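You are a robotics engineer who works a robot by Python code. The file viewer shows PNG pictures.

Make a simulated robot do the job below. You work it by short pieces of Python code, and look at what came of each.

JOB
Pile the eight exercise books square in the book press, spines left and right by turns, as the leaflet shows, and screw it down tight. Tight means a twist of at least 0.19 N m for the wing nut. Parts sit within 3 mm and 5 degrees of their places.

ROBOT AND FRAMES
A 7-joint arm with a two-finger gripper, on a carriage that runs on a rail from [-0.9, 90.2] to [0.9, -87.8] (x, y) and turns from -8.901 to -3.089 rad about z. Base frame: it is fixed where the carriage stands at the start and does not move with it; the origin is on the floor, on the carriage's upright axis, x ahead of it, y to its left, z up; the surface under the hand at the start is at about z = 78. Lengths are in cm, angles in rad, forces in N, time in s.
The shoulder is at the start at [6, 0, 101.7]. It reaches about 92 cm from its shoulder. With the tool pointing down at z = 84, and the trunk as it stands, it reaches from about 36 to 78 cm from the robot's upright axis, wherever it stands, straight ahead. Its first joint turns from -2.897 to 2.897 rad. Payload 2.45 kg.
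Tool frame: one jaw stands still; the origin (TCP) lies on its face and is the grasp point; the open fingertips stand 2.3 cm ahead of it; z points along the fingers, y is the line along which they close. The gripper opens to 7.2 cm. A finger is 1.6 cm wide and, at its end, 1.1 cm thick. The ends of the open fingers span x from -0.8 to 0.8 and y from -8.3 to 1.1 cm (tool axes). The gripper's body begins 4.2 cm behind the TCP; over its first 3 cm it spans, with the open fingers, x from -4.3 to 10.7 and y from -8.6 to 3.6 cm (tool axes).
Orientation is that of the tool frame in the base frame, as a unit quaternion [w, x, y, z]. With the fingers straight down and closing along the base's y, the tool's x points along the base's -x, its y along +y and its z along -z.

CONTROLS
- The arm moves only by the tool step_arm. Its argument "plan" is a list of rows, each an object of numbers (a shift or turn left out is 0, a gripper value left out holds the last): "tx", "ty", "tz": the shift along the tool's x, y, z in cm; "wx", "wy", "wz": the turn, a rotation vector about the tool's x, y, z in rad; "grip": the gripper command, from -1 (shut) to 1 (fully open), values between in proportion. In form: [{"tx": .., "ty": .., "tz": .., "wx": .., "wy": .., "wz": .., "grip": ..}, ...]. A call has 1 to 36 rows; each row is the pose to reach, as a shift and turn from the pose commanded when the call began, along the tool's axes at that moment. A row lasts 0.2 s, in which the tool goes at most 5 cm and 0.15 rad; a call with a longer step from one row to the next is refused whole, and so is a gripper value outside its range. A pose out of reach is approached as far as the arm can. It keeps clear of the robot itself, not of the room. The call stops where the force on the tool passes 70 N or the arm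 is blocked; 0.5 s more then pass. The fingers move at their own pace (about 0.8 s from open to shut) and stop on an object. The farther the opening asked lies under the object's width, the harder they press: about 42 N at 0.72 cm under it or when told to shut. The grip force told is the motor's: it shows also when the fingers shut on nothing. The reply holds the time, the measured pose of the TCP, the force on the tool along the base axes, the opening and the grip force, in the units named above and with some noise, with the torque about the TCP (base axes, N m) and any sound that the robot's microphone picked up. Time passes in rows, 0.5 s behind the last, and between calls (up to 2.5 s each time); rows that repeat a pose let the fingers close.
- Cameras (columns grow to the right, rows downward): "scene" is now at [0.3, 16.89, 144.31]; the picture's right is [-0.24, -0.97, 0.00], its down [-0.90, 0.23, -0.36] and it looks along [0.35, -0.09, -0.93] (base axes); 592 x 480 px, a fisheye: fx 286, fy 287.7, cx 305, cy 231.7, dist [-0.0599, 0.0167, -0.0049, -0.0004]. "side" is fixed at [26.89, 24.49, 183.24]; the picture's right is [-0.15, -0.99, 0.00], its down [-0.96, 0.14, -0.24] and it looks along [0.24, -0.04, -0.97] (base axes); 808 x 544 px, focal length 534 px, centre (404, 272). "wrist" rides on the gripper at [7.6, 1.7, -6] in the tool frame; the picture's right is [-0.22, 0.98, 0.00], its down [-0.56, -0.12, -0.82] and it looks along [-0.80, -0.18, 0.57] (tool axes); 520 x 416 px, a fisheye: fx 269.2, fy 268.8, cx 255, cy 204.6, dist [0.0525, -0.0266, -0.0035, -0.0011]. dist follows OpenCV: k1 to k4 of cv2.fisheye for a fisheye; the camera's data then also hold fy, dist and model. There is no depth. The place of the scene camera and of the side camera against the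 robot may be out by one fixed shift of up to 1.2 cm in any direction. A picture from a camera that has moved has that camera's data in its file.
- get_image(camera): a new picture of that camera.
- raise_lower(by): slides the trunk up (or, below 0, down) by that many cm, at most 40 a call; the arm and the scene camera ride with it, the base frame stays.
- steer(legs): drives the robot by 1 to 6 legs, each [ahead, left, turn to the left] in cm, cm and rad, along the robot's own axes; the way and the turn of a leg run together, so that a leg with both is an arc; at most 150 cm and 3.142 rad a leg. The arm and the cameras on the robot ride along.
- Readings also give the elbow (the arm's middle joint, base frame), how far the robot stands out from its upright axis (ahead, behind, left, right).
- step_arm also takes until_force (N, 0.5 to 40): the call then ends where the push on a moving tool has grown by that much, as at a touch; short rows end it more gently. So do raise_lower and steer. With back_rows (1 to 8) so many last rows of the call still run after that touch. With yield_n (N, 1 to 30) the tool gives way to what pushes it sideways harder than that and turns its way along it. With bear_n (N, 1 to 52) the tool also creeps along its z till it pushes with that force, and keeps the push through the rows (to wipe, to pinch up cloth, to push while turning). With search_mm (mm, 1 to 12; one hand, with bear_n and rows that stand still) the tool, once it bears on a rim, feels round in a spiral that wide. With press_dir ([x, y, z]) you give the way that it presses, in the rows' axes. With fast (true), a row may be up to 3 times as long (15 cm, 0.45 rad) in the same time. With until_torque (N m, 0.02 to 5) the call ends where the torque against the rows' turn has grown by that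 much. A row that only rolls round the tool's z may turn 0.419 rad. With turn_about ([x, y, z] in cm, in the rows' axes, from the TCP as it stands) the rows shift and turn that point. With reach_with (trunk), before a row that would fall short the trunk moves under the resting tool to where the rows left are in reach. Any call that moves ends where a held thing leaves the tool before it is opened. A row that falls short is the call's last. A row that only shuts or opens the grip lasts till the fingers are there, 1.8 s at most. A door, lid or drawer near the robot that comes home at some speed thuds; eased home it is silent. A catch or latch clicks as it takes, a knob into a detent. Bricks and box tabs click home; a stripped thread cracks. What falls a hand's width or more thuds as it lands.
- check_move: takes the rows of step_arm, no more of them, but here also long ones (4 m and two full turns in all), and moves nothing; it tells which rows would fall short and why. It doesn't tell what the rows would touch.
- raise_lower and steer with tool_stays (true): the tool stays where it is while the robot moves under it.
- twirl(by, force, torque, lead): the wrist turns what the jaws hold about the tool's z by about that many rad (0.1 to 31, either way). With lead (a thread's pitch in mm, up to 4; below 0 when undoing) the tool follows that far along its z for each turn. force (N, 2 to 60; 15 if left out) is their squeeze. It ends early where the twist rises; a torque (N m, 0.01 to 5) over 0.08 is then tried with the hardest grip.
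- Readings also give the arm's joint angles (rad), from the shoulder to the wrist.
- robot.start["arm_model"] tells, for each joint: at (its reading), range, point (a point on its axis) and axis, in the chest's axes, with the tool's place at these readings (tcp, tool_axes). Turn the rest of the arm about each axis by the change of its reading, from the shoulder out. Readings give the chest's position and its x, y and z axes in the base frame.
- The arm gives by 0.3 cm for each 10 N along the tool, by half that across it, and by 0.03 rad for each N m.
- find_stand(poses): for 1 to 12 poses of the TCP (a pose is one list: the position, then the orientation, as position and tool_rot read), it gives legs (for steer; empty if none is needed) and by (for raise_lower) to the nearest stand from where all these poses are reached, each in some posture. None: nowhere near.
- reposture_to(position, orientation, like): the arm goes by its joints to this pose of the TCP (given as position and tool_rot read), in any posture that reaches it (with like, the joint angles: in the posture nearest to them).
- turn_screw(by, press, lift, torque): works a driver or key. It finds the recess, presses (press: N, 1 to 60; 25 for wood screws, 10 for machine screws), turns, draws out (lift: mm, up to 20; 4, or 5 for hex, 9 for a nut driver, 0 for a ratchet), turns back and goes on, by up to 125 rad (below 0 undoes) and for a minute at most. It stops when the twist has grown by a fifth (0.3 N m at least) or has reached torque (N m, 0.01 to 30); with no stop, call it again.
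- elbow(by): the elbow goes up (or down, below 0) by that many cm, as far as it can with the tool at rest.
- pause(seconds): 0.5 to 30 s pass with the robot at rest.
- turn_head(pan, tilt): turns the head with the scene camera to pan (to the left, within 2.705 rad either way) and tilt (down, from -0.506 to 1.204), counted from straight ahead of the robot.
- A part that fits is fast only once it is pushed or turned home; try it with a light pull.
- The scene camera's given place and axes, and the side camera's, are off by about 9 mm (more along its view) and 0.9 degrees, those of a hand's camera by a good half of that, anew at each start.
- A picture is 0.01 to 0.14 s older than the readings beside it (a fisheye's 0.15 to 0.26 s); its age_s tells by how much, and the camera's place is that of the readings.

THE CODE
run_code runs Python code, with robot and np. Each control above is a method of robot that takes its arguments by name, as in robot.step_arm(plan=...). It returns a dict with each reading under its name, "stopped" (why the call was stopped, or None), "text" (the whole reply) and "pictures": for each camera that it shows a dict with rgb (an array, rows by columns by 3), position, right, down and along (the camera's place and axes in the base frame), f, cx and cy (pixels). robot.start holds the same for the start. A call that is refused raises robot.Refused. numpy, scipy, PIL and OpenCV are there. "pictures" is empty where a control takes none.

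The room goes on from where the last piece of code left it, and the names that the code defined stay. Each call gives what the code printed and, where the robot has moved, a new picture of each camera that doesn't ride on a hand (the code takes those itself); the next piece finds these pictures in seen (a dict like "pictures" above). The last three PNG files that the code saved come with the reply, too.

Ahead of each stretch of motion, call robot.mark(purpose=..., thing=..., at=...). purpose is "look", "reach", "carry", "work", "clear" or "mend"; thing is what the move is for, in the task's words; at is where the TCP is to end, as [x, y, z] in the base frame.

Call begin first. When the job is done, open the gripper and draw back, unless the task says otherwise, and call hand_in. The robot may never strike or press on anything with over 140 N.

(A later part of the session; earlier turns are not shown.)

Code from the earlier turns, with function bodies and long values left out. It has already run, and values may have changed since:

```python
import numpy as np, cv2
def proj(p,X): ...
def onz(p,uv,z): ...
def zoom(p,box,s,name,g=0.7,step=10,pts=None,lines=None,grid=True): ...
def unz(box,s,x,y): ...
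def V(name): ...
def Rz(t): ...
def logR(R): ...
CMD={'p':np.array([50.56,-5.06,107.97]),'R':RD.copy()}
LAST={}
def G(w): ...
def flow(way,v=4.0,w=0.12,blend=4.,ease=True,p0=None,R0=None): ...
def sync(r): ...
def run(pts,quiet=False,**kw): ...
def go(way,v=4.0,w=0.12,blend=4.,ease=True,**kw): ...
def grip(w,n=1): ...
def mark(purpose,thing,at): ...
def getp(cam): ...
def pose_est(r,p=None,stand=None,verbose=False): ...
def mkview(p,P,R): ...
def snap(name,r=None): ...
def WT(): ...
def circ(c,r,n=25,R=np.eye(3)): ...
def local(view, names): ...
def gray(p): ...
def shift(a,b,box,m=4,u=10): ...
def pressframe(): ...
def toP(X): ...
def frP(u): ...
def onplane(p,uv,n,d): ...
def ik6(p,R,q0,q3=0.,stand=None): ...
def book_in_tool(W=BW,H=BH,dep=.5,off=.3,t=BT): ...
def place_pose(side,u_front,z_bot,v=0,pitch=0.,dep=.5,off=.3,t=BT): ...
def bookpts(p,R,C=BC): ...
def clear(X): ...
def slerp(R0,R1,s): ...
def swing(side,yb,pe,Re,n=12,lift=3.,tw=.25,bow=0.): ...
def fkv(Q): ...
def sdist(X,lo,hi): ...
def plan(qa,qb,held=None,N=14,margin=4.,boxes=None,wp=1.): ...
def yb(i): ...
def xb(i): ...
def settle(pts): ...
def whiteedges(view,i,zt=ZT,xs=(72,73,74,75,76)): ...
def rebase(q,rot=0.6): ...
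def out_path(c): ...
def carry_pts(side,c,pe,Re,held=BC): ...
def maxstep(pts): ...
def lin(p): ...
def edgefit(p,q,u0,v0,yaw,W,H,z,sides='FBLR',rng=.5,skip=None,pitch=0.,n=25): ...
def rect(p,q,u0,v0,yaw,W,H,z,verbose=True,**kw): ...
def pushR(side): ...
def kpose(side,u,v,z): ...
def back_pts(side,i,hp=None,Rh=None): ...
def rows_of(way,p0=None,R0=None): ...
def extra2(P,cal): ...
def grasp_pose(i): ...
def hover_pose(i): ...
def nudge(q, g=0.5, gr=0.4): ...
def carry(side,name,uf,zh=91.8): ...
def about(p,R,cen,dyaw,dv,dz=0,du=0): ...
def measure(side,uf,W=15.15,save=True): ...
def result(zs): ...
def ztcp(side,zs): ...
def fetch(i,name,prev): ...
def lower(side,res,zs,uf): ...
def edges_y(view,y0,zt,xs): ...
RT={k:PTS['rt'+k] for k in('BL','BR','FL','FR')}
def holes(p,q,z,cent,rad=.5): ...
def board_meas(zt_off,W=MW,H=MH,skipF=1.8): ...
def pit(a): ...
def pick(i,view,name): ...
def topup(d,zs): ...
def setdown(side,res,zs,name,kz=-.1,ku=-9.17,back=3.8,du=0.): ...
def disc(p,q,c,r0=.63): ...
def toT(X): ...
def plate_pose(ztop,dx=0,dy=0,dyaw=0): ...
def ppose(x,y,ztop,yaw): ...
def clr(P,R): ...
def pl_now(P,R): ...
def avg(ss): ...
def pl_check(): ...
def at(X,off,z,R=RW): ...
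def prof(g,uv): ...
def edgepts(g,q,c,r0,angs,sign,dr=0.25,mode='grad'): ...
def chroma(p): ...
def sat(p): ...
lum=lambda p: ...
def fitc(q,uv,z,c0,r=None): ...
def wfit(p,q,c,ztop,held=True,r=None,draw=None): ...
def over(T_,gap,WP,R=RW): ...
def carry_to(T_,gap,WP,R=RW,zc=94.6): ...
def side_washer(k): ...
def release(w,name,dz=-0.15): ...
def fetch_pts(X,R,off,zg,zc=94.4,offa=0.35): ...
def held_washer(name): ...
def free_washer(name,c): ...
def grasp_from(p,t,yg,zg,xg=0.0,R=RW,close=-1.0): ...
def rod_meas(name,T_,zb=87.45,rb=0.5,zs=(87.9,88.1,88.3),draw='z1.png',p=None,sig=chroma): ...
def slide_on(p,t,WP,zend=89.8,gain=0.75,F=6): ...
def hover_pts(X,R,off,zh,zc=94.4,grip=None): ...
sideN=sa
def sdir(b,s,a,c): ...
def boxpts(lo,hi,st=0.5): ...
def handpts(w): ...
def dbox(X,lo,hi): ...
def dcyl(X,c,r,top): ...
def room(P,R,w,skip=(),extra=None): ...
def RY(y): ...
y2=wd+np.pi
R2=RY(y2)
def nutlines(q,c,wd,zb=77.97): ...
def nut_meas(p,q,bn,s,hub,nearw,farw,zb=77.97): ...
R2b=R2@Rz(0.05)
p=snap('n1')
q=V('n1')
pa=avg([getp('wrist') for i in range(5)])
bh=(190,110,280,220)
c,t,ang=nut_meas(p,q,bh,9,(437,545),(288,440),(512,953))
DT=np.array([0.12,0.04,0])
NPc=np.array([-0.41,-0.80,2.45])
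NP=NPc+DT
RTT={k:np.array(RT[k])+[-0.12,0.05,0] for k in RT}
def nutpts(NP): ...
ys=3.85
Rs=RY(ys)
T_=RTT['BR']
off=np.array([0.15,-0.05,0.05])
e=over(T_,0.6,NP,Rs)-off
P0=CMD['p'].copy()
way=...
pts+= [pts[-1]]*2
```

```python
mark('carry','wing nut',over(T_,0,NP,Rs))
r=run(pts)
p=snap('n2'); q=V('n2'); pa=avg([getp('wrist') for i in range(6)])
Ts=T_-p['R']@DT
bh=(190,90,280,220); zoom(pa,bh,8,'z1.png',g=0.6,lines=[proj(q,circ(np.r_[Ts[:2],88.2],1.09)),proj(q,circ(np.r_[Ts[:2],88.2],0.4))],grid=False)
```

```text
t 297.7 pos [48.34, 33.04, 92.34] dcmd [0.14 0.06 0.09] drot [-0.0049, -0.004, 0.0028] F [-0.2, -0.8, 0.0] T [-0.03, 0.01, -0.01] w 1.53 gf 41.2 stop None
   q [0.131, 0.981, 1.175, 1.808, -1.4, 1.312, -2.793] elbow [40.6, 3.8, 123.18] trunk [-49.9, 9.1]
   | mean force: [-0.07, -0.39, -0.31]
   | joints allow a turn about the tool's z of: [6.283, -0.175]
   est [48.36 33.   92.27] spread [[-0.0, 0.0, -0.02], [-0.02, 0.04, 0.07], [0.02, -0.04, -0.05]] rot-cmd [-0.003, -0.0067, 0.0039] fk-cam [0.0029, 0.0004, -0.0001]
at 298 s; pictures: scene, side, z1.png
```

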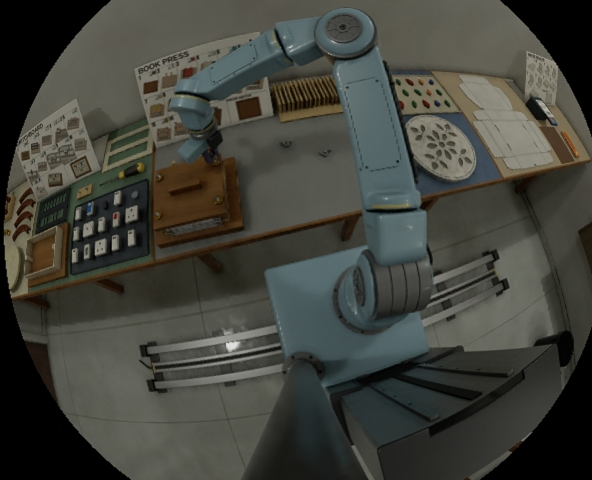

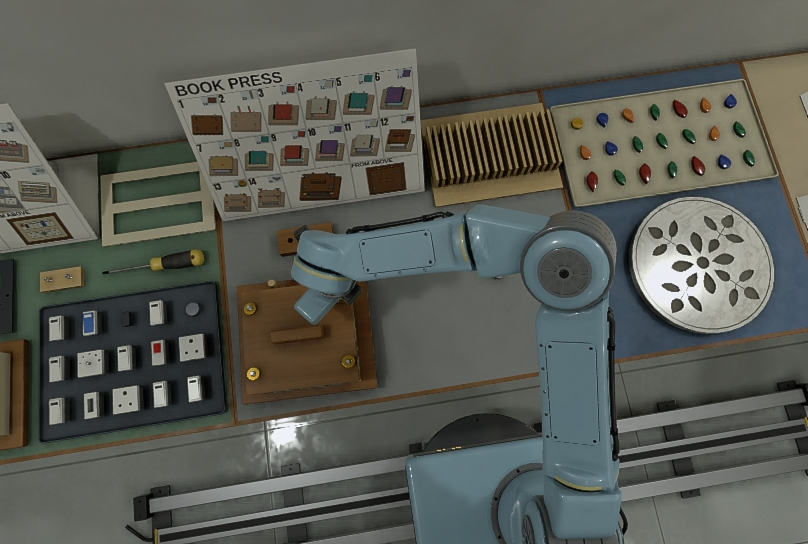

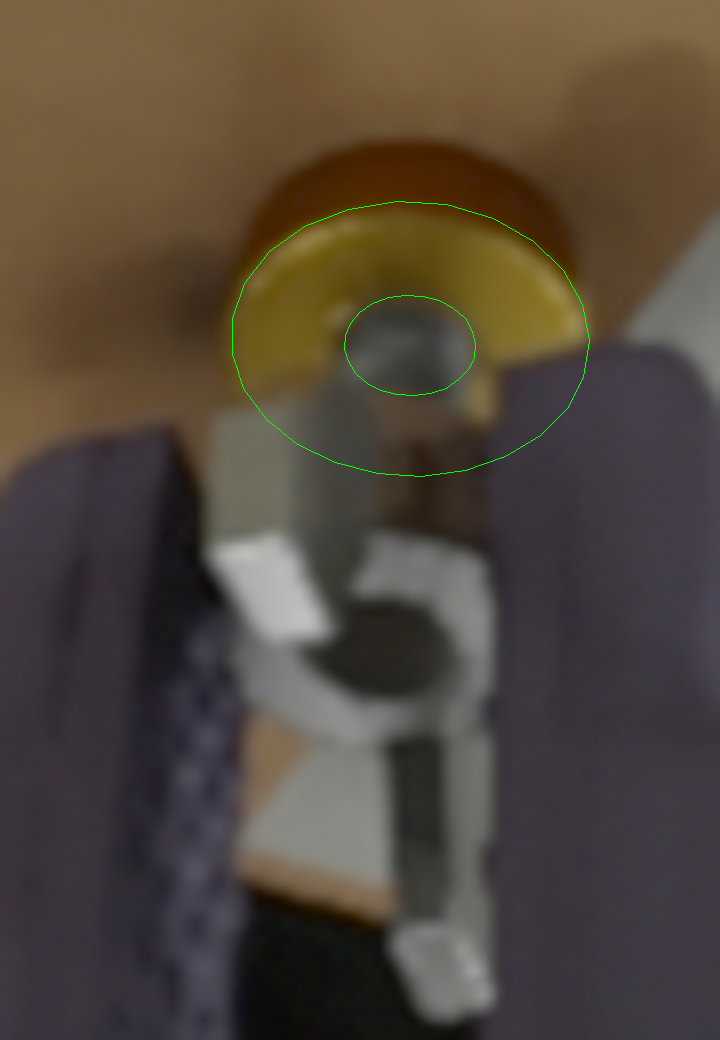

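```python
def wash_meas(p,q,pa,T_,draw='z1.png',zt=88.2,span=1.15):
    c=np.r_[T_[:2],zt]; cam=np.array(q['position'])
    for it in range(3):
        a0=np.arctan2(cam[1]-c[1],cam[0]-c[0])
        near=edgepts(lum(pa),q,c,1.09,a0+np.linspace(-span,span,21),-1,dr=0.35 if it==0 else 0.18); x,sd=fitc(q,near,zt,c,1.09); c[:2]=x[:2]
    t=p['R'].T@(c-p['P']); xr,_=fitc(q,near,zt,c); print('washer',np.round(c,2),'tool',np.round(t,2),'sd',round(sd,3),'free r',round(xr[2],3))
    if draw: zoom(pa,(190,90,280,220),8,draw,g=0.6,pts=near,lines=[proj(q,circ(c,0.4))],grid=False)
    return c,t
c,t=wash_meas(p,q,pa,Ts)
def nut_hand(p,q,bn,s,hub,nearw,farw,span=3.74,dh=1.06):
    cp=p['R'].T@(np.array(q['position'])-p['P'])
    def at_z(xy,tz):
        X=p['R'].T@(onz(q,unz(bn,s,*xy),p['P'][2]-1.0).ravel()-p['P']); return cp+(X-cp)*(tz-cp[2])/(X[2]-cp[2])
    a,b=at_z(nearw,0.5),at_z(farw,0.5); zw=cp[2]+(0.5-cp[2])*span/np.linalg.norm(a-b); a,b=at_z(nearw,zw),at_z(farw,zw); h=at_z(hub,zw+dh)
    print('wing mid',np.round((a+b)/2,2),'hub',np.round(h,2),'angle',round(np.arctan2(*(a-b)[[1,0]]),3)); return h
h=nut_hand(p,q,bh,8,(385,647),(250,540),(460,1017))
```

```text
washer [47.45 33.26 88.2 ] tool [-0.53 -0.82  4.06] sd 0.016 free r 1.126
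wing mid [-0.04 -0.74  0.14] hub [-0.05 -0.7   1.2 ] angle 0.012
at 298 s; pictures: z1.png
```

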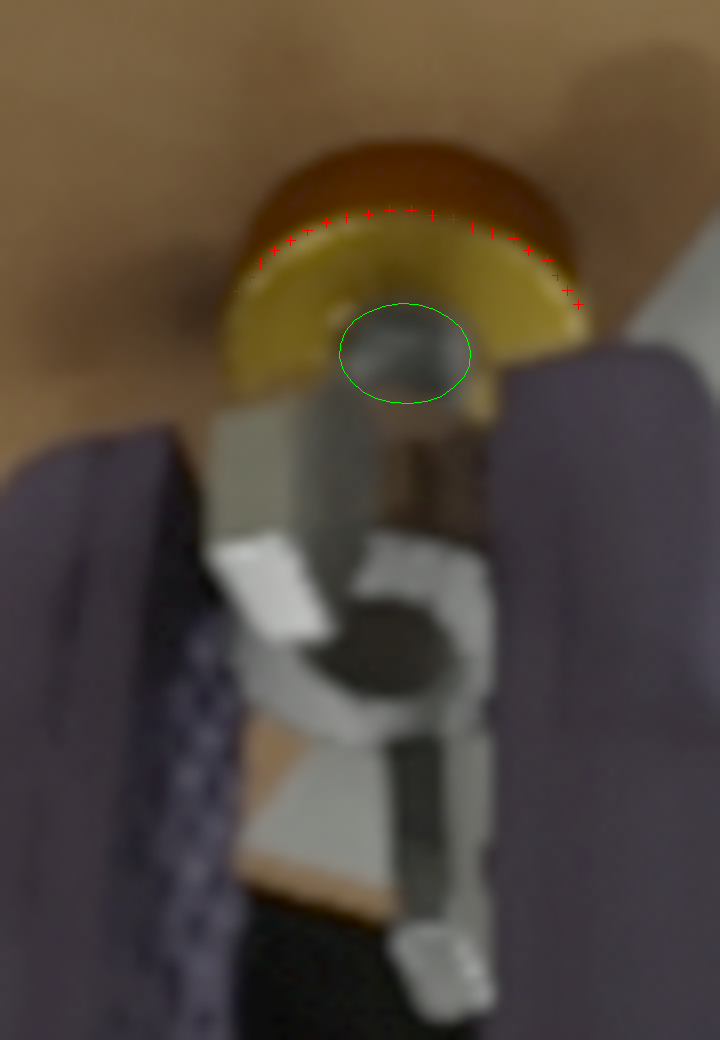

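```python
NPc=np.array([-0.43,-0.80,2.53]); NP=NPc+DT
def touch_down(t,NPc,gain=0.7,F=3.5,ds=(0.1,0.25,0.4,0.55,0.7,0.85,1.0,1.15)):
    R0=CMD['R']; P0=CMD['p']+R0@np.array([t[0]-NPc[0],t[1]-NPc[1],0])*gain
    r=run([(P0-[0,0,x],R0,None) for x in ds],until_force=F); CMD['R']=R0; return r
r=touch_down(t,NPc)
p=snap('n3'); q=V('n3'); pa=avg([getp('wrist') for i in range(6)]); c,t=wash_meas(p,q,pa,c,span=1.0)
```

```text
t 299.5 pos [48.37, 32.89, 91.41] dcmd [ 0.17 -0.09 -0.84] drot [-0.0049, -0.004, 0.0028] F [0.2, -0.5, 0.7] T [0.01, 0.0, 0.0] w 1.53 gf 42.2 stop stopped in row 6: the force on the tool changed by as much as was asked; the commanded pose now lies on the row's line, as far along as the tool got
   q [0.129, 0.99, 1.164, 1.813, -1.407, 1.3, -2.78] elbow [40.97, 4.07, 122.54] trunk [-49.9, 9.1]
   | joints allow a turn about the tool's z of: [6.283, -0.175]
   | stopped in row 6: the force on the tool changed by as much as was asked; the commanded pose now lies on the row's line, as far along as the tool got
   est [48.37 32.93 91.44] spread [[0.03, -0.07, 0.07], [0.0, -0.04, -0.03], [-0.03, 0.11, -0.04]] rot-cmd [-0.0031, -0.0056, 0.0004] fk-cam [0.0001, 0.0006, -0.0009]
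washer [47.56 33.33 88.2 ] tool [-0.37 -0.85  3.24] sd 0.033 free r 1.097
at 299 s; pictures: scene, side, z1.png
```

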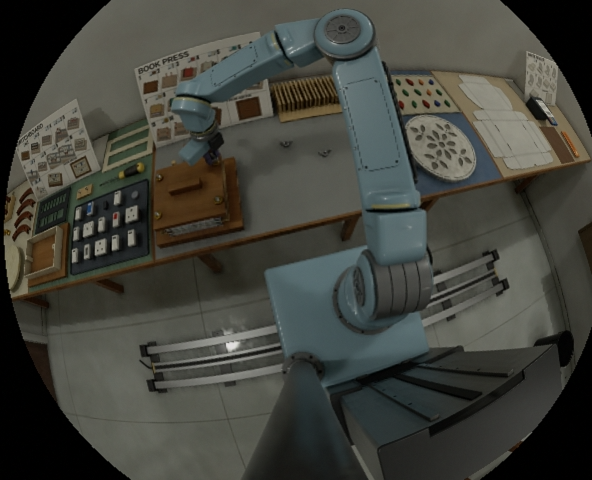

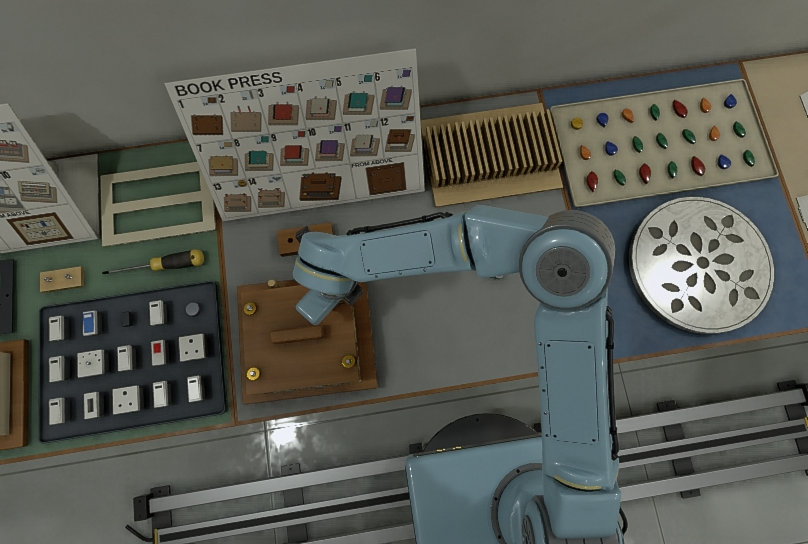

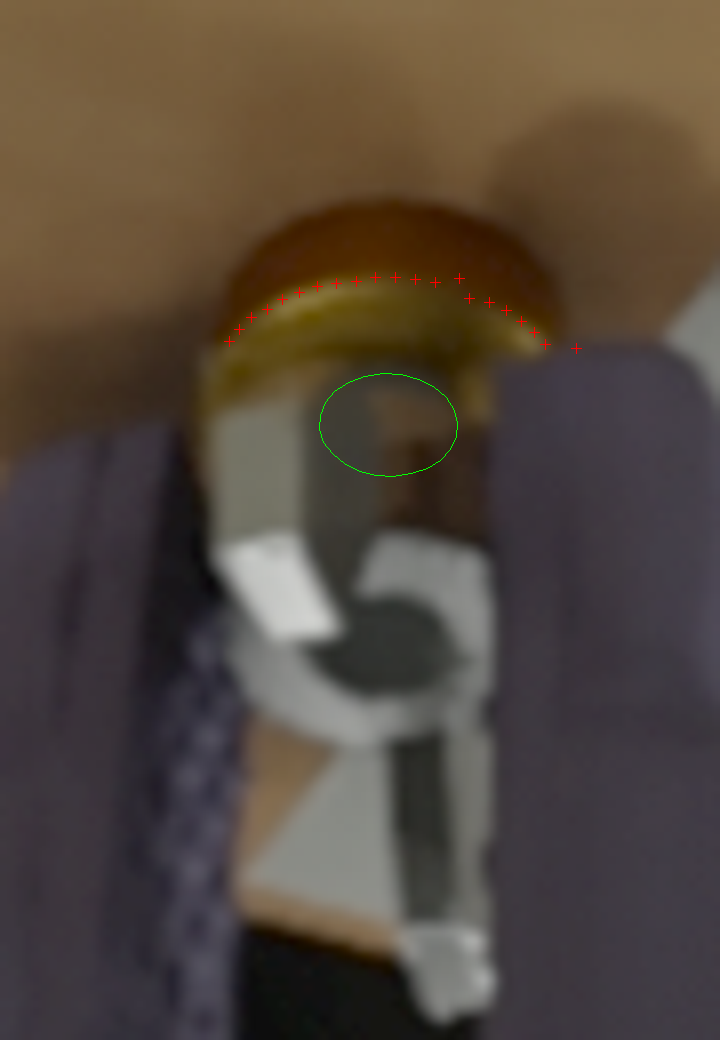

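```python
def roll_rows(a,step=0.4,pitch=0.0,ease=True):
    n=int(np.ceil(abs(a)/step)); w=np.ones(n+(1 if ease else 0))
    if ease: w[0]=w[-1]=0.5
    s=np.cumsum(w)/w.sum()*a
    return [{'wz':float(x),'tz':float(x/(2*np.pi)*pitch)} for x in s]
rows=roll_rows(5.5,0.3)
for kw in ({'turn_about':[float(x) for x in NP]},{}):
    try: print(kw,robot.check_move(plan=rows,**kw)['text'])
    except Exception as e: print(kw,'ERR',e)
print(len(rows))
```

```text
{'turn_about': [-0.31, -0.76, 2.53]} every row is in reach
{} every row is in reach
20
at 299 s; pictures: scene, side
```

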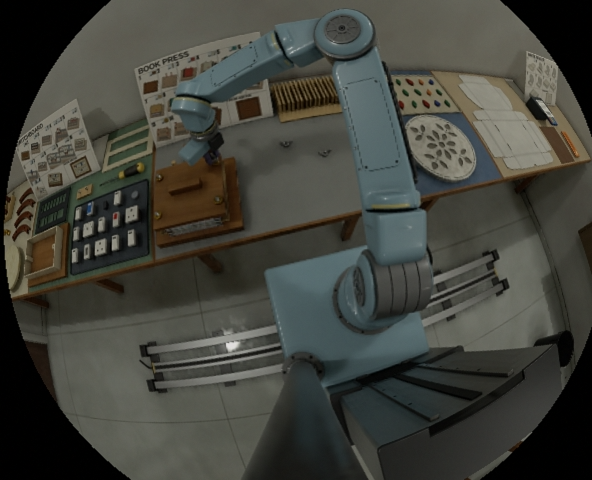

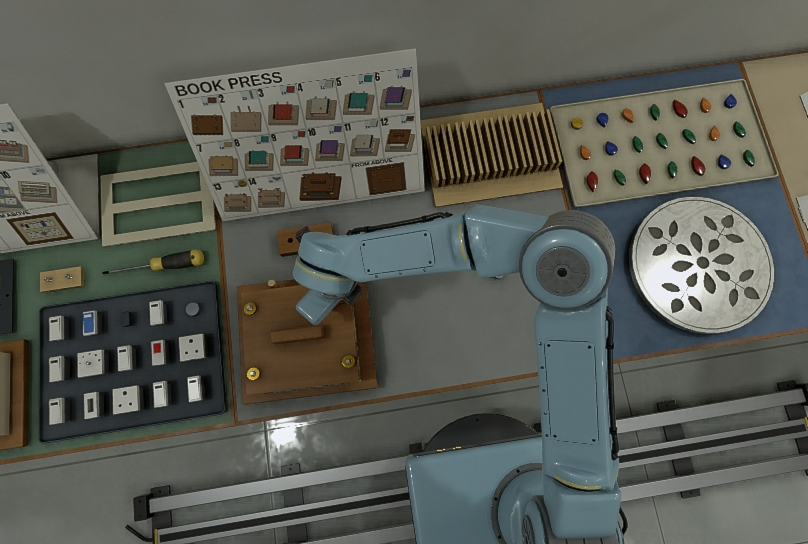

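```python
def yaw_of(R): return np.arctan2(-R[1,0],-R[0,0])
from scipy.spatial.transform import Rotation as Rot
def Rmeas(r): w,x,y,z=r['tool_rot']; return Rot.from_quat([x,y,z,w]).as_matrix()
LOG=[]
def turn(a,NP,step=0.4,pitch=0.0,ease=True,hold=0,**kw):
    rows=roll_rows(a,step,pitch,ease); rows+= [dict(rows[-1])]*hold; P0,R0=CMD['p'].copy(),CMD['R'].copy()
    r=robot.step_arm(plan=rows,turn_about=[float(x) for x in NP],**kw); LAST['r']=r
    done=a
    if r['stopped']:
        d=logR((R0@Rz(a)).T@Rmeas(r))[2]; done=a+d
        if done>a+0.3 and a>0: done-=2*np.pi
    R1=R0@Rz(done); CMD['R']=R1; CMD['p']=P0+R0@NP-R1@NP+R0[:,2]*pitch*done/(2*np.pi)
    if 'bear_n' in kw or r['stopped']: CMD['p'][2]=r['position'][2]
    ax=np.array(r['position'])+Rmeas(r)@NP; F=np.array(r.get('mean force',r['wrist_force']) if hasattr(r,'get') else r['wrist_force'])
    Tz=np.array(r['ft_torque'])-np.cross(Rmeas(r)@NP/100,np.array(r['wrist_force']))
    print('t',r['t'],'turned',round(done,2),'axis',np.round(ax,2),'TCPz',r['position'][2],'F',np.round(F,1),'Ftool',np.round(R1.T@F,1),'T',r['ft_torque'],'Tz(axis)',round(Tz[2],3),'w',r['gripper_width'],'q',r['joint angles'] if 'joint angles' in r else '', 'stop',r['stopped'])
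    for l in r['text'].split('\n'):
        if 'sound' in l.lower() or 'heard' in l.lower() or 'micro' in l.lower(): print('  >>',l)
    return r,done
print([k for k in LAST['r'].keys()])
mark('work','wing nut',CMD['p'])
r,d=turn(2.0,NP,step=0.27,bear_n=4,until_torque=0.12,hold=1)
print(r['text'])
```

```text
['stopped', 'text', 't', 'position', 'tool_rot', 'wrist_force', 'ft_torque', 'gripper_width', 'gripper_force', 'joint angles', 'elbow', "joints allow a turn about the tool's z of", 'trunk travel left (down, up)', 'robot x, y, heading', 'stands out', 'chest position', 'chest axes', 'head pan, tilt', 'stopped in row 6', 'pictures']
Traceback (most recent call last):
  File "code131", line 22, in <module>
    r,d=turn(2.0,NP,step=0.27,bear_n=4,until_torque=0.12,hold=1)
        ~~~~^^^^^^^^^^^^^^^^^^^^^^^^^^^^^^^^^^^^^^^^^^^^^^^^^^^^
  File "code131", line 7, in turn
    r=robot.step_arm(plan=rows,turn_about=[float(x) for x in NP],**kw); LAST['r']=r
Refused: row 2 steps farther than a row can; nothing moved
at 299 s; pictures: scene, side
```

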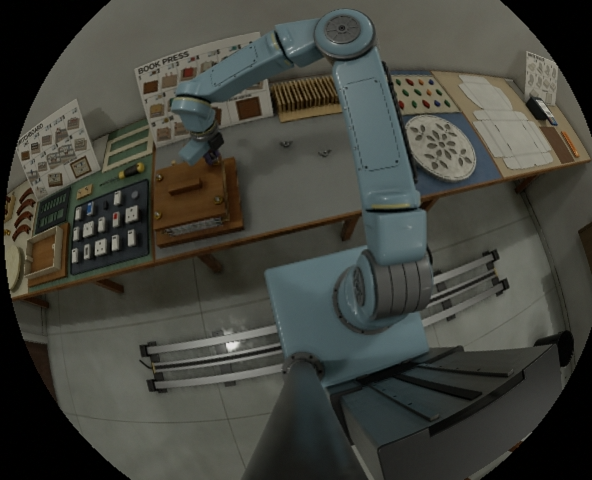

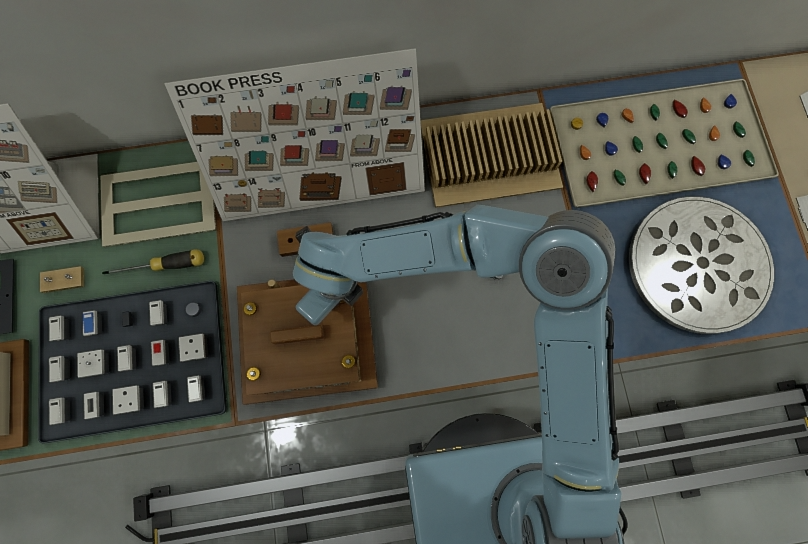

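```python
r,d=turn(2.0,NP,step=0.148,ease=False,bear_n=4,until_torque=0.12)
print(r['text'])
p=snap('n4'); q=V('n4'); pa=avg([getp('wrist') for i in range(6)]); c,t=wash_meas(p,q,pa,T_-p['R']@DT,span=0.9)
```

```text
t 303.9 turned 2.0 axis [47.49 33.21 88.91] TCPz 91.44 F [-2.9 -2.4  6.3] Ftool [ 1.5  3.4 -6.3] T [-0.03, 0.01, 0.01] Tz(axis) 0.011 w 1.53 q [0.035, 0.841, 0.958, 1.855, -1.162, 1.091, -0.81] stop None
t: 303.9
position: [46.85, 32.71, 91.44]
tool_rot: [0.002, 0.8, -0.601, 0.001]
wrist_force: [-2.9, -2.4, 6.3]
ft_torque: [-0.03, 0.01, 0.01]
gripper_width: 1.53
gripper_force: 42.0
joint angles: [0.035, 0.841, 0.958, 1.855, -1.162, 1.091, -0.81]
elbow: [37.76, 6.9, 126.82]
joints allow a turn about the tool's z of: [6.283, -2.269]
trunk travel left (down, up): [-49.9, 9.1]
robot x, y, heading: [0.06, 5.22, 0.004]
stands out: [55.1, 22.8, 106.4, 113.8]
chest position: [-0.16, 4.9, 101.67]
chest axes: [[1.0, 0.0, 0.0004], [0.0, 1.0, 0.0003], [-0.0004, -0.0003, 1.0]]
head pan, tilt: [-0.244, 1.201]
   est [46.9  32.77 91.46] spread [[0.1, 0.09, -0.0], [-0.05, -0.06, -0.02], [-0.05, -0.04, 0.03]] rot-cmd [-0.0025, -0.0014, 0.0027] fk-cam [-0.0008, 0.0001, -0.0]
washer [47.56 33.4  88.2 ] tool [-0.43 -0.81  3.26] sd 0.066 free r 0.862
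at 304 s; pictures: scene, side, z1.png
```

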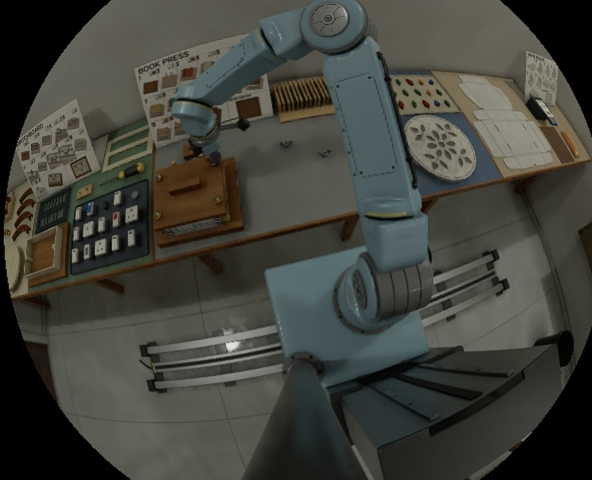

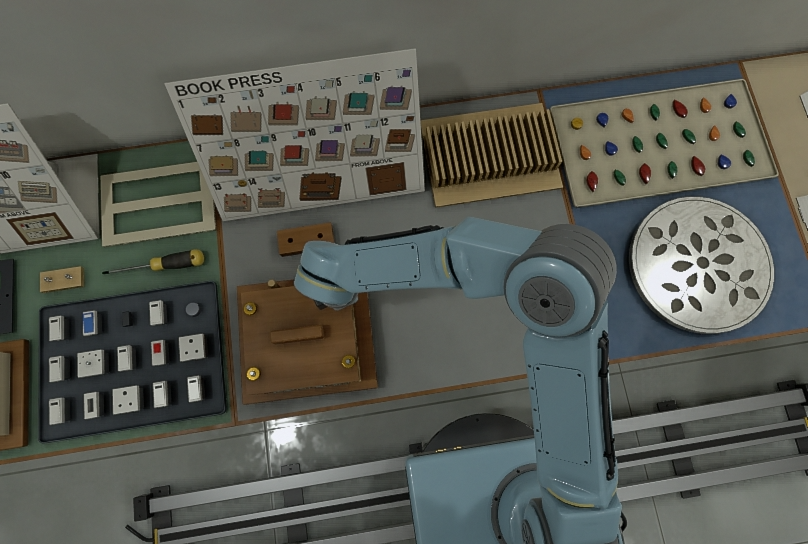

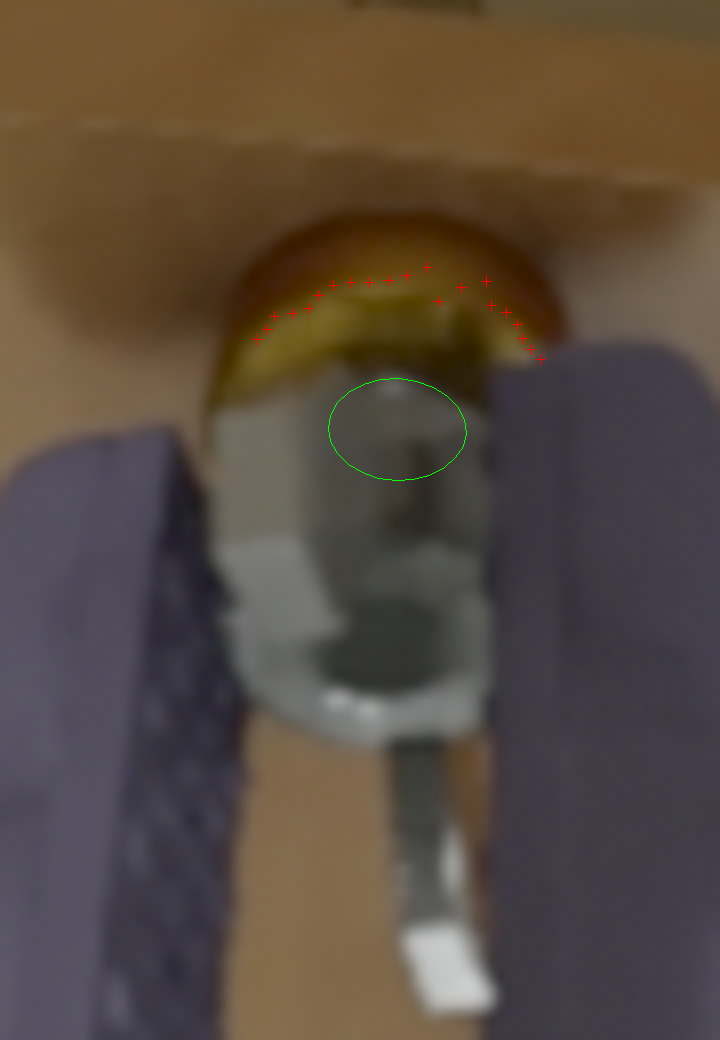

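```python
r,d=turn(3.5,NP,step=0.148,ease=False,bear_n=4,until_torque=0.12)
p=snap('n5'); q=V('n5'); pa=avg([getp('wrist') for i in range(6)]); c,t=wash_meas(p,q,pa,T_-p['R']@DT,span=0.9)
```

```text
t 309.2 turned 3.5 axis [47.61 33.24 88.84] TCPz 91.37 F [-0.3 -0.3  2.5] Ftool [-0.3 -0.3 -2.5] T [-0.02, 0.03, 0.03] Tz(axis) 0.028 w 1.53 q [-0.475, 0.649, 0.173, 1.794, -0.382, 0.829, 2.168] stop None
   est [48.37 33.6  91.44] spread [[0.05, 0.07, 0.0], [0.02, -0.1, -0.07], [-0.07, 0.04, 0.06]] rot-cmd [-0.0033, -0.0017, 0.0041] fk-cam [0.0007, -0.0007, 0.0004]
washer [47.48 33.24 88.2 ] tool [-0.42 -0.87  3.24] sd 0.024 free r 0.981
at 309 s; pictures: scene, side, z1.png
```

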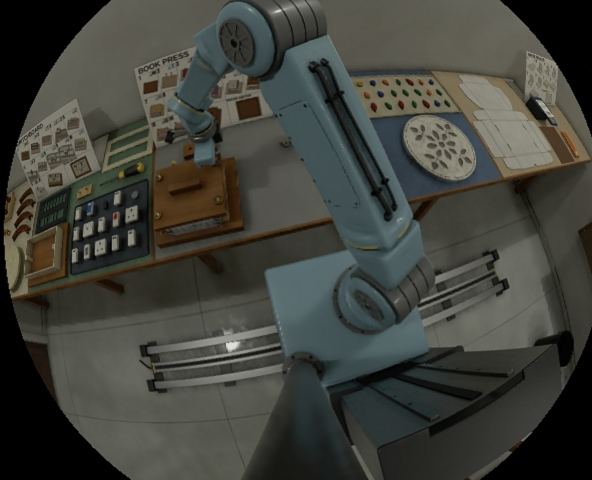

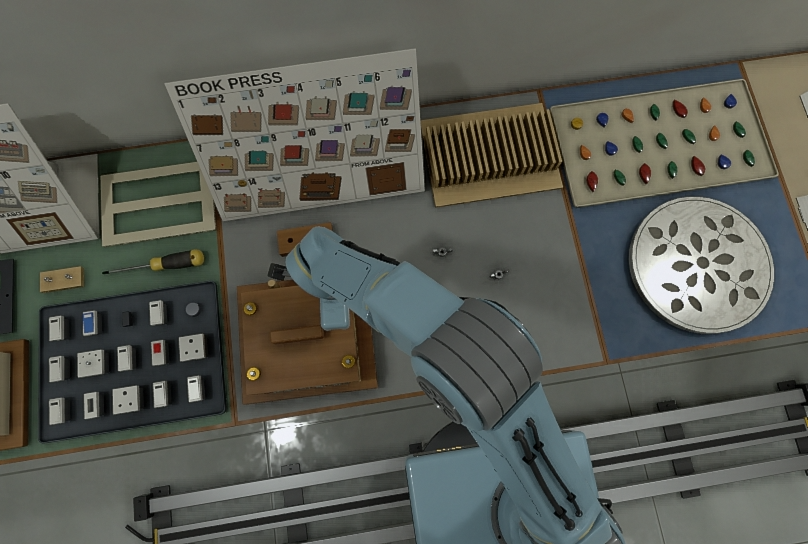

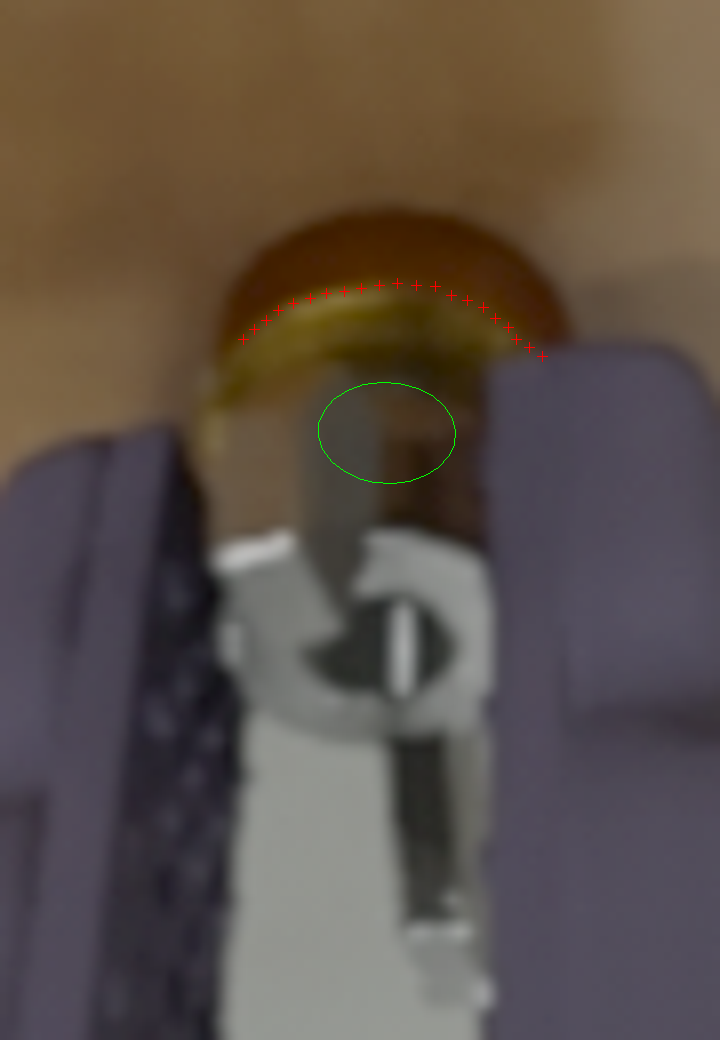

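```python
a=2*np.pi-5.5
rows=roll_rows(a,0.14,ease=False); rows+=[{'wz':a,'tz':-0.26}]*3
print(robot.check_move(plan=rows,turn_about=[float(x) for x in NP])['text'])
P0,R0=CMD['p'].copy(),CMD['R'].copy()
r=robot.step_arm(plan=rows,turn_about=[float(x) for x in NP]); LAST['r']=r
CMD['R']=R0@Rz(a); CMD['p']=P0+R0@NP-CMD['R']@NP+[0,0,0.26]
print(r['text'])
p=snap('n6'); q=V('n6'); pa=avg([getp('wrist') for i in range(6)]); c,t=wash_meas(p,q,pa,T_-p['R']@DT,span=0.9)
```

```text
every row is in reach
t: 311.1
position: [48.31, 32.92, 91.47]
tool_rot: [0.001, 0.937, 0.349, 0.0]
wrist_force: [-0.1, -0.2, -2.7]
mean force: [0.22, -0.75, -2.6]
ft_torque: [0.05, 0.03, 0.03]
gripper_width: 1.53
gripper_force: 41.7
joint angles: [-0.646, 0.637, -0.084, 1.812, -0.14, 0.81, 2.74]
elbow: [27.72, 21.1, 131.65]
joints allow a turn about the tool's z of: [2.269, -6.283]
trunk travel left (down, up): [-49.9, 9.1]
robot x, y, heading: [0.06, 5.22, 0.004]
stands out: [58.3, 22.8, 106.4, 113.8]
chest position: [-0.1, 4.91, 101.73]
chest axes: [[1.0, -0.0001, -0.0002], [0.0001, 1.0, 0.0001], [0.0002, -0.0001, 1.0]]
head pan, tilt: [-0.244, 1.201]
   est [48.29 32.95 91.45] spread [[0.05, -0.01, -0.08], [0.02, -0.03, 0.02], [-0.07, 0.04, 0.06]] rot-cmd [-0.0041, -0.0016, 0.0045] fk-cam [0.0001, 0.0001, 0.0019]
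washer [47.37 33.3  88.2 ] tool [-0.46 -0.88  3.25] sd 0.042 free r 1.111
at 311 s; pictures: scene, side, z1.png
```

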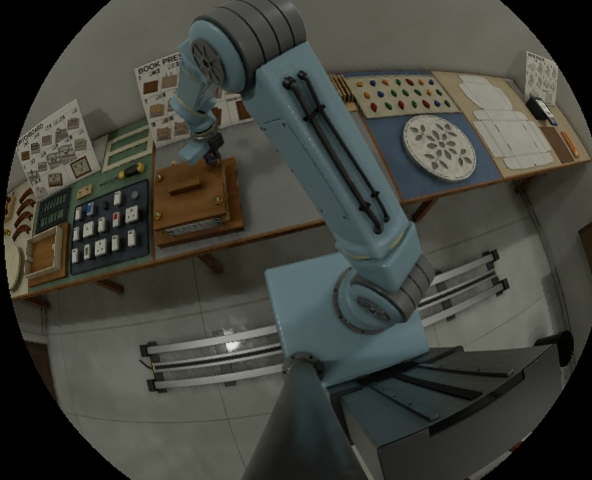

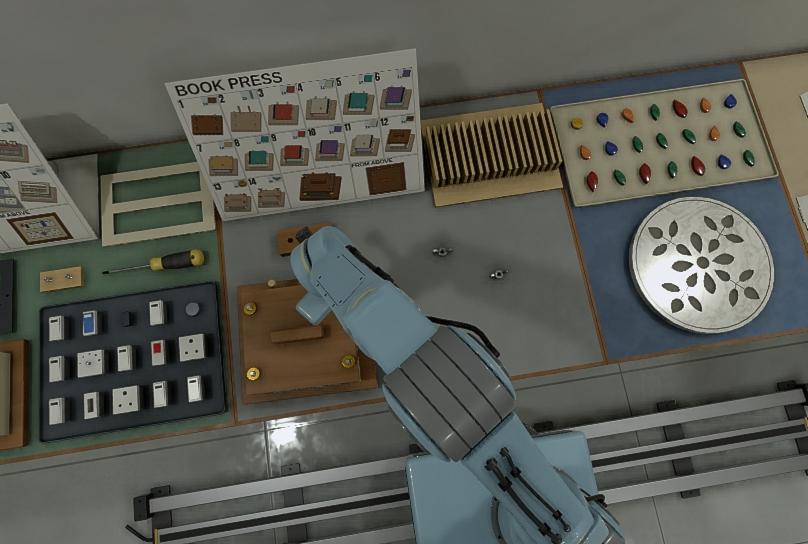

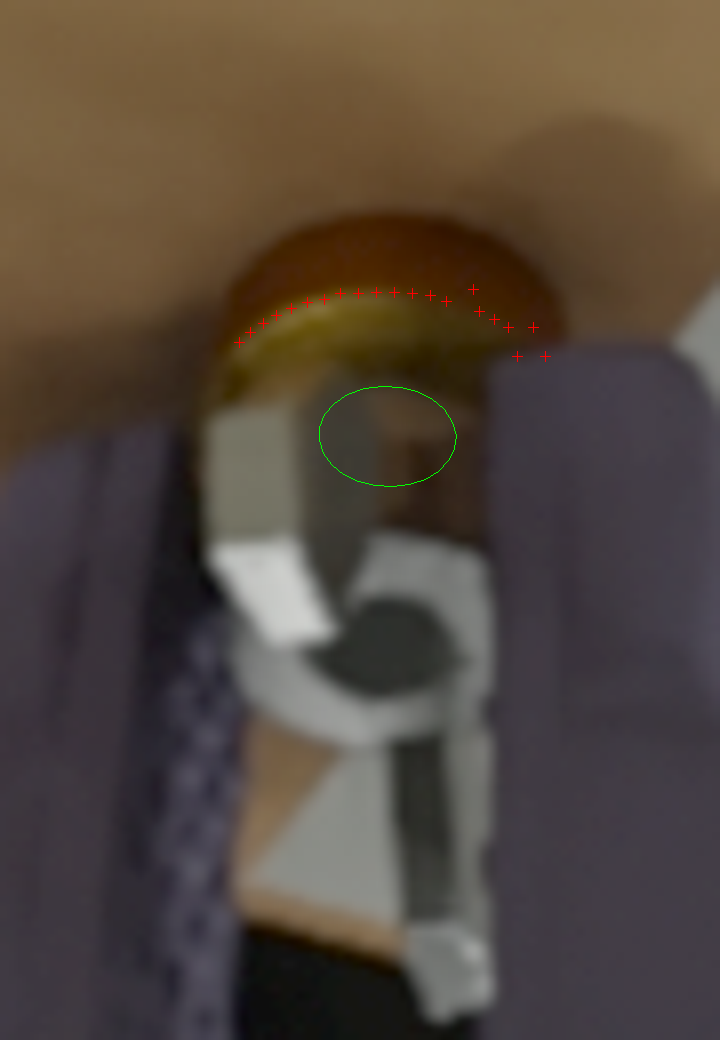

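```python
PITCH=0.125
def axis_pose(A,R,s,x0=0.0): return A-R@np.array([x0,-s,0.]),R      # A: point on the nut's axis at TCP height
def regrip(A,back=2*np.pi,s0=0.77,x0=0.0,grip=-1.0,dz=0.0,s1=0.83):
    R0=CMD['R'].copy(); P0=CMD['p'].copy(); A=np.r_[A[:2],P0[2]]
    mid=back-1.4; n=int(np.ceil(mid/0.43))
    seq=[(0.08,1.15),(0.32,2.0),(0.7,2.5)]+[(0.7+mid*(i+1)/n,2.5) for i in range(n)]+[(back-0.32,2.0),(back-0.08,1.2),(back,s1),(back,s1)]
    pts=[(P0,R0,G(5.0))]
    for i,(a,s) in enumerate(seq):
        f=min(1,(i+1)/6); P,R=axis_pose(A+[0,0,dz*f],R0@Rz(-a),s,x0*(1-f)); pts.append((P,R,None))
    pts.append((pts[-1][0],pts[-1][1],grip))
    return run(pts,fast=True,quiet=True)
def brief(r): print('t',r['t'],'pos',r['position'],'F',r['wrist_force'],'T',r['ft_torque'],'w',r['gripper_width'],'gf',r['gripper_force'],'q',r['joint angles'],r['stopped'])
A=CMD['p']+CMD['R']@np.r_[NP[:2],0]; print(A)
r=regrip(A,x0=NP[0],grip=G(1.15),dz=-0.05); brief(r)
p=snap('n7'); q=V('n7'); pa=avg([getp('wrist') for i in range(6)]); c,t=wash_meas(p,q,pa,T_-p['R']@DT,span=0.9)
```

```text
[47.64 33.27 91.63]
t 316.8 pos [47.98, 32.69, 91.66] F [-0.1, 0.1, 0.2] T [-0.02, 0.0, 0.03] w 1.59 gf 24.7 q [0.127, 0.976, 1.154, 1.824, -1.393, 1.283, -2.78] None
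   est [48.1  32.74 91.62] spread [[0.03, 0.04, -0.03], [-0.12, -0.05, 0.04], [0.09, 0.01, -0.01]] rot-cmd [-0.0028, -0.0061, 0.0059] fk-cam [-0.0008, -0.0024, 0.0014]
washer [47.39 33.28 88.2 ] tool [-0.19 -0.89  3.41] sd 0.055 free r 1.11
at 317 s; pictures: scene, side, z1.png
```

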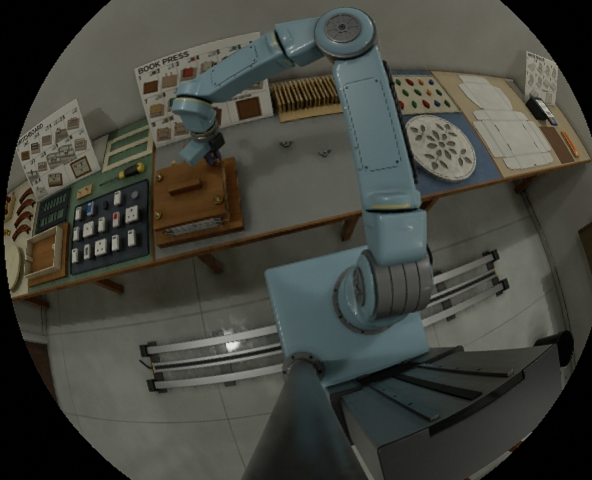

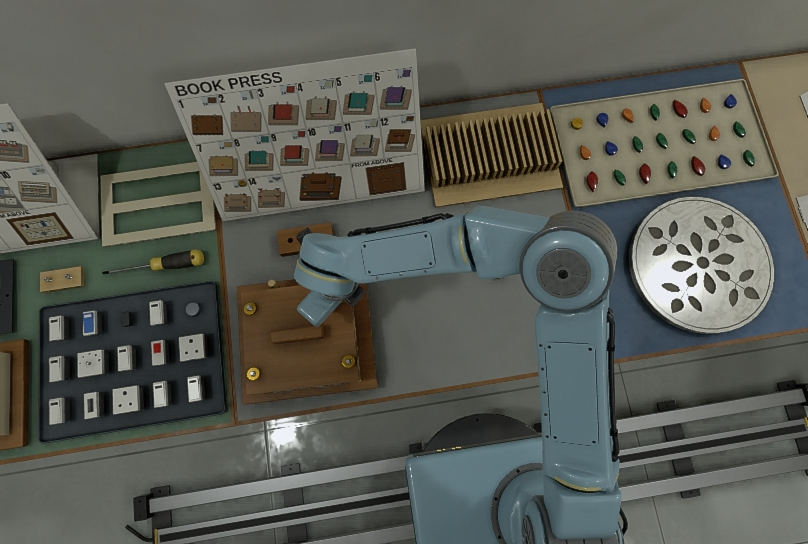

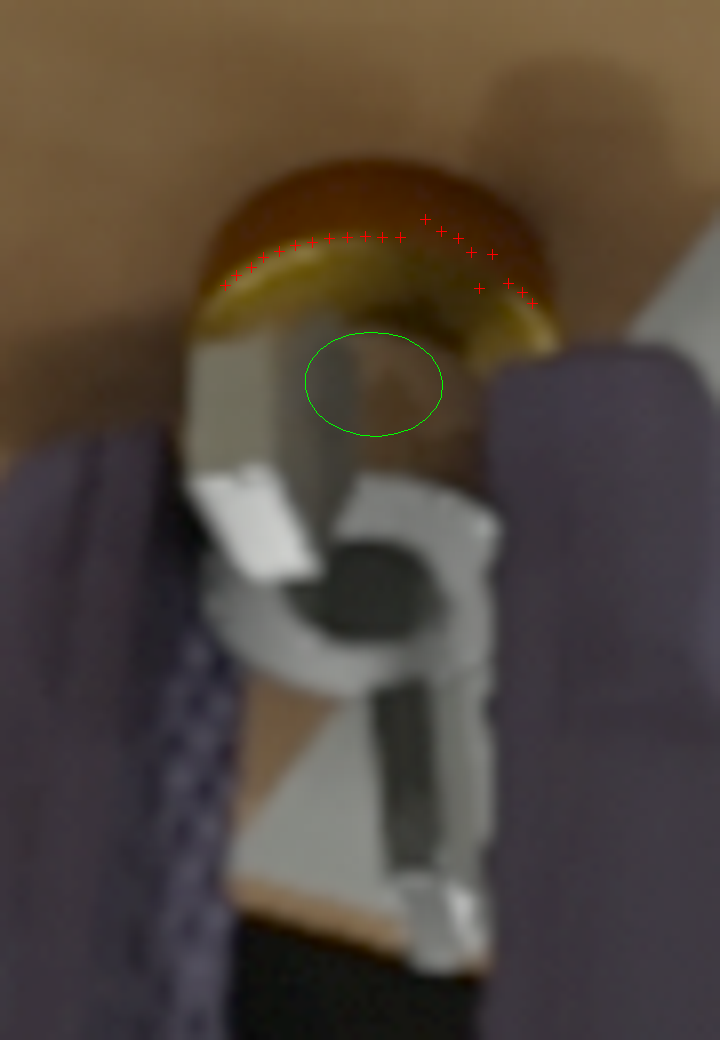

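```python
NP0=np.array([0.0,-0.8,0.])
def stroke(a=2*np.pi,step=0.38,tq=0.12,**kw):
    try: return turn(a,NP0,step=step,pitch=PITCH,until_torque=tq,**kw)
    except robot.Refused as e:
        print('refused:',e); return turn(a,NP0,step=step,pitch=PITCH,until_torque=tq,fast=True,**kw)
r,d=stroke()
p=snap('n8'); q=V('n8'); pa=avg([getp('wrist') for i in range(6)]); c,t=wash_meas(p,q,pa,T_-p['R']@DT,span=0.9)
def base_shift():
    sa=avg([getp('side') for i in range(4)])
    return [np.round(shift(sideN,sa,b),2) for b in ((240,360,268,405),(335,350,382,395))]
print(base_shift())
```

```text
refused: row 2 steps farther than a row can; nothing moved
t 321.2 turned 6.28 axis [47.54 33.32 91.52] TCPz 91.52 F [-2.5  2.3  0.5] Ftool [-0.4 -3.4 -0.5] T [0.01, 0.01, 0.03] Tz(axis) 0.027 w 1.59 q [-0.463, 0.637, 0.168, 1.82, -0.368, 0.815, 2.937] stop None
   est [48.13 32.76 91.44] spread [[0.05, -0.05, -0.03], [-0.07, -0.05, 0.08], [0.03, 0.1, -0.05]] rot-cmd [-0.0027, 0.0012, 0.0001] fk-cam [0.0009, 0.0021, 0.0023]
washer [47.45 33.31 88.2 ] tool [-0.14 -0.87  3.24] sd 0.055 free r 1.071
Traceback (most recent call last):
  File "code136", line 11, in <module>
    print(base_shift())
          ~~~~~~~~~~^^
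  File "code136", line 10, in base_shift
    return [np.round(shift(sideN,sa,b),2) for b in ((240,360,268,405),(335,350,382,395))]
            ~~~~~~~~^^^^^^^^^^^^^^^^^^^^^
ValueError: setting an array element with a sequence. The requested array has an inhomogeneous shape after 1 dimensions. The detected shape was (2,) + inhomogeneous part.
at 321 s; pictures: scene, side, z1.png
```

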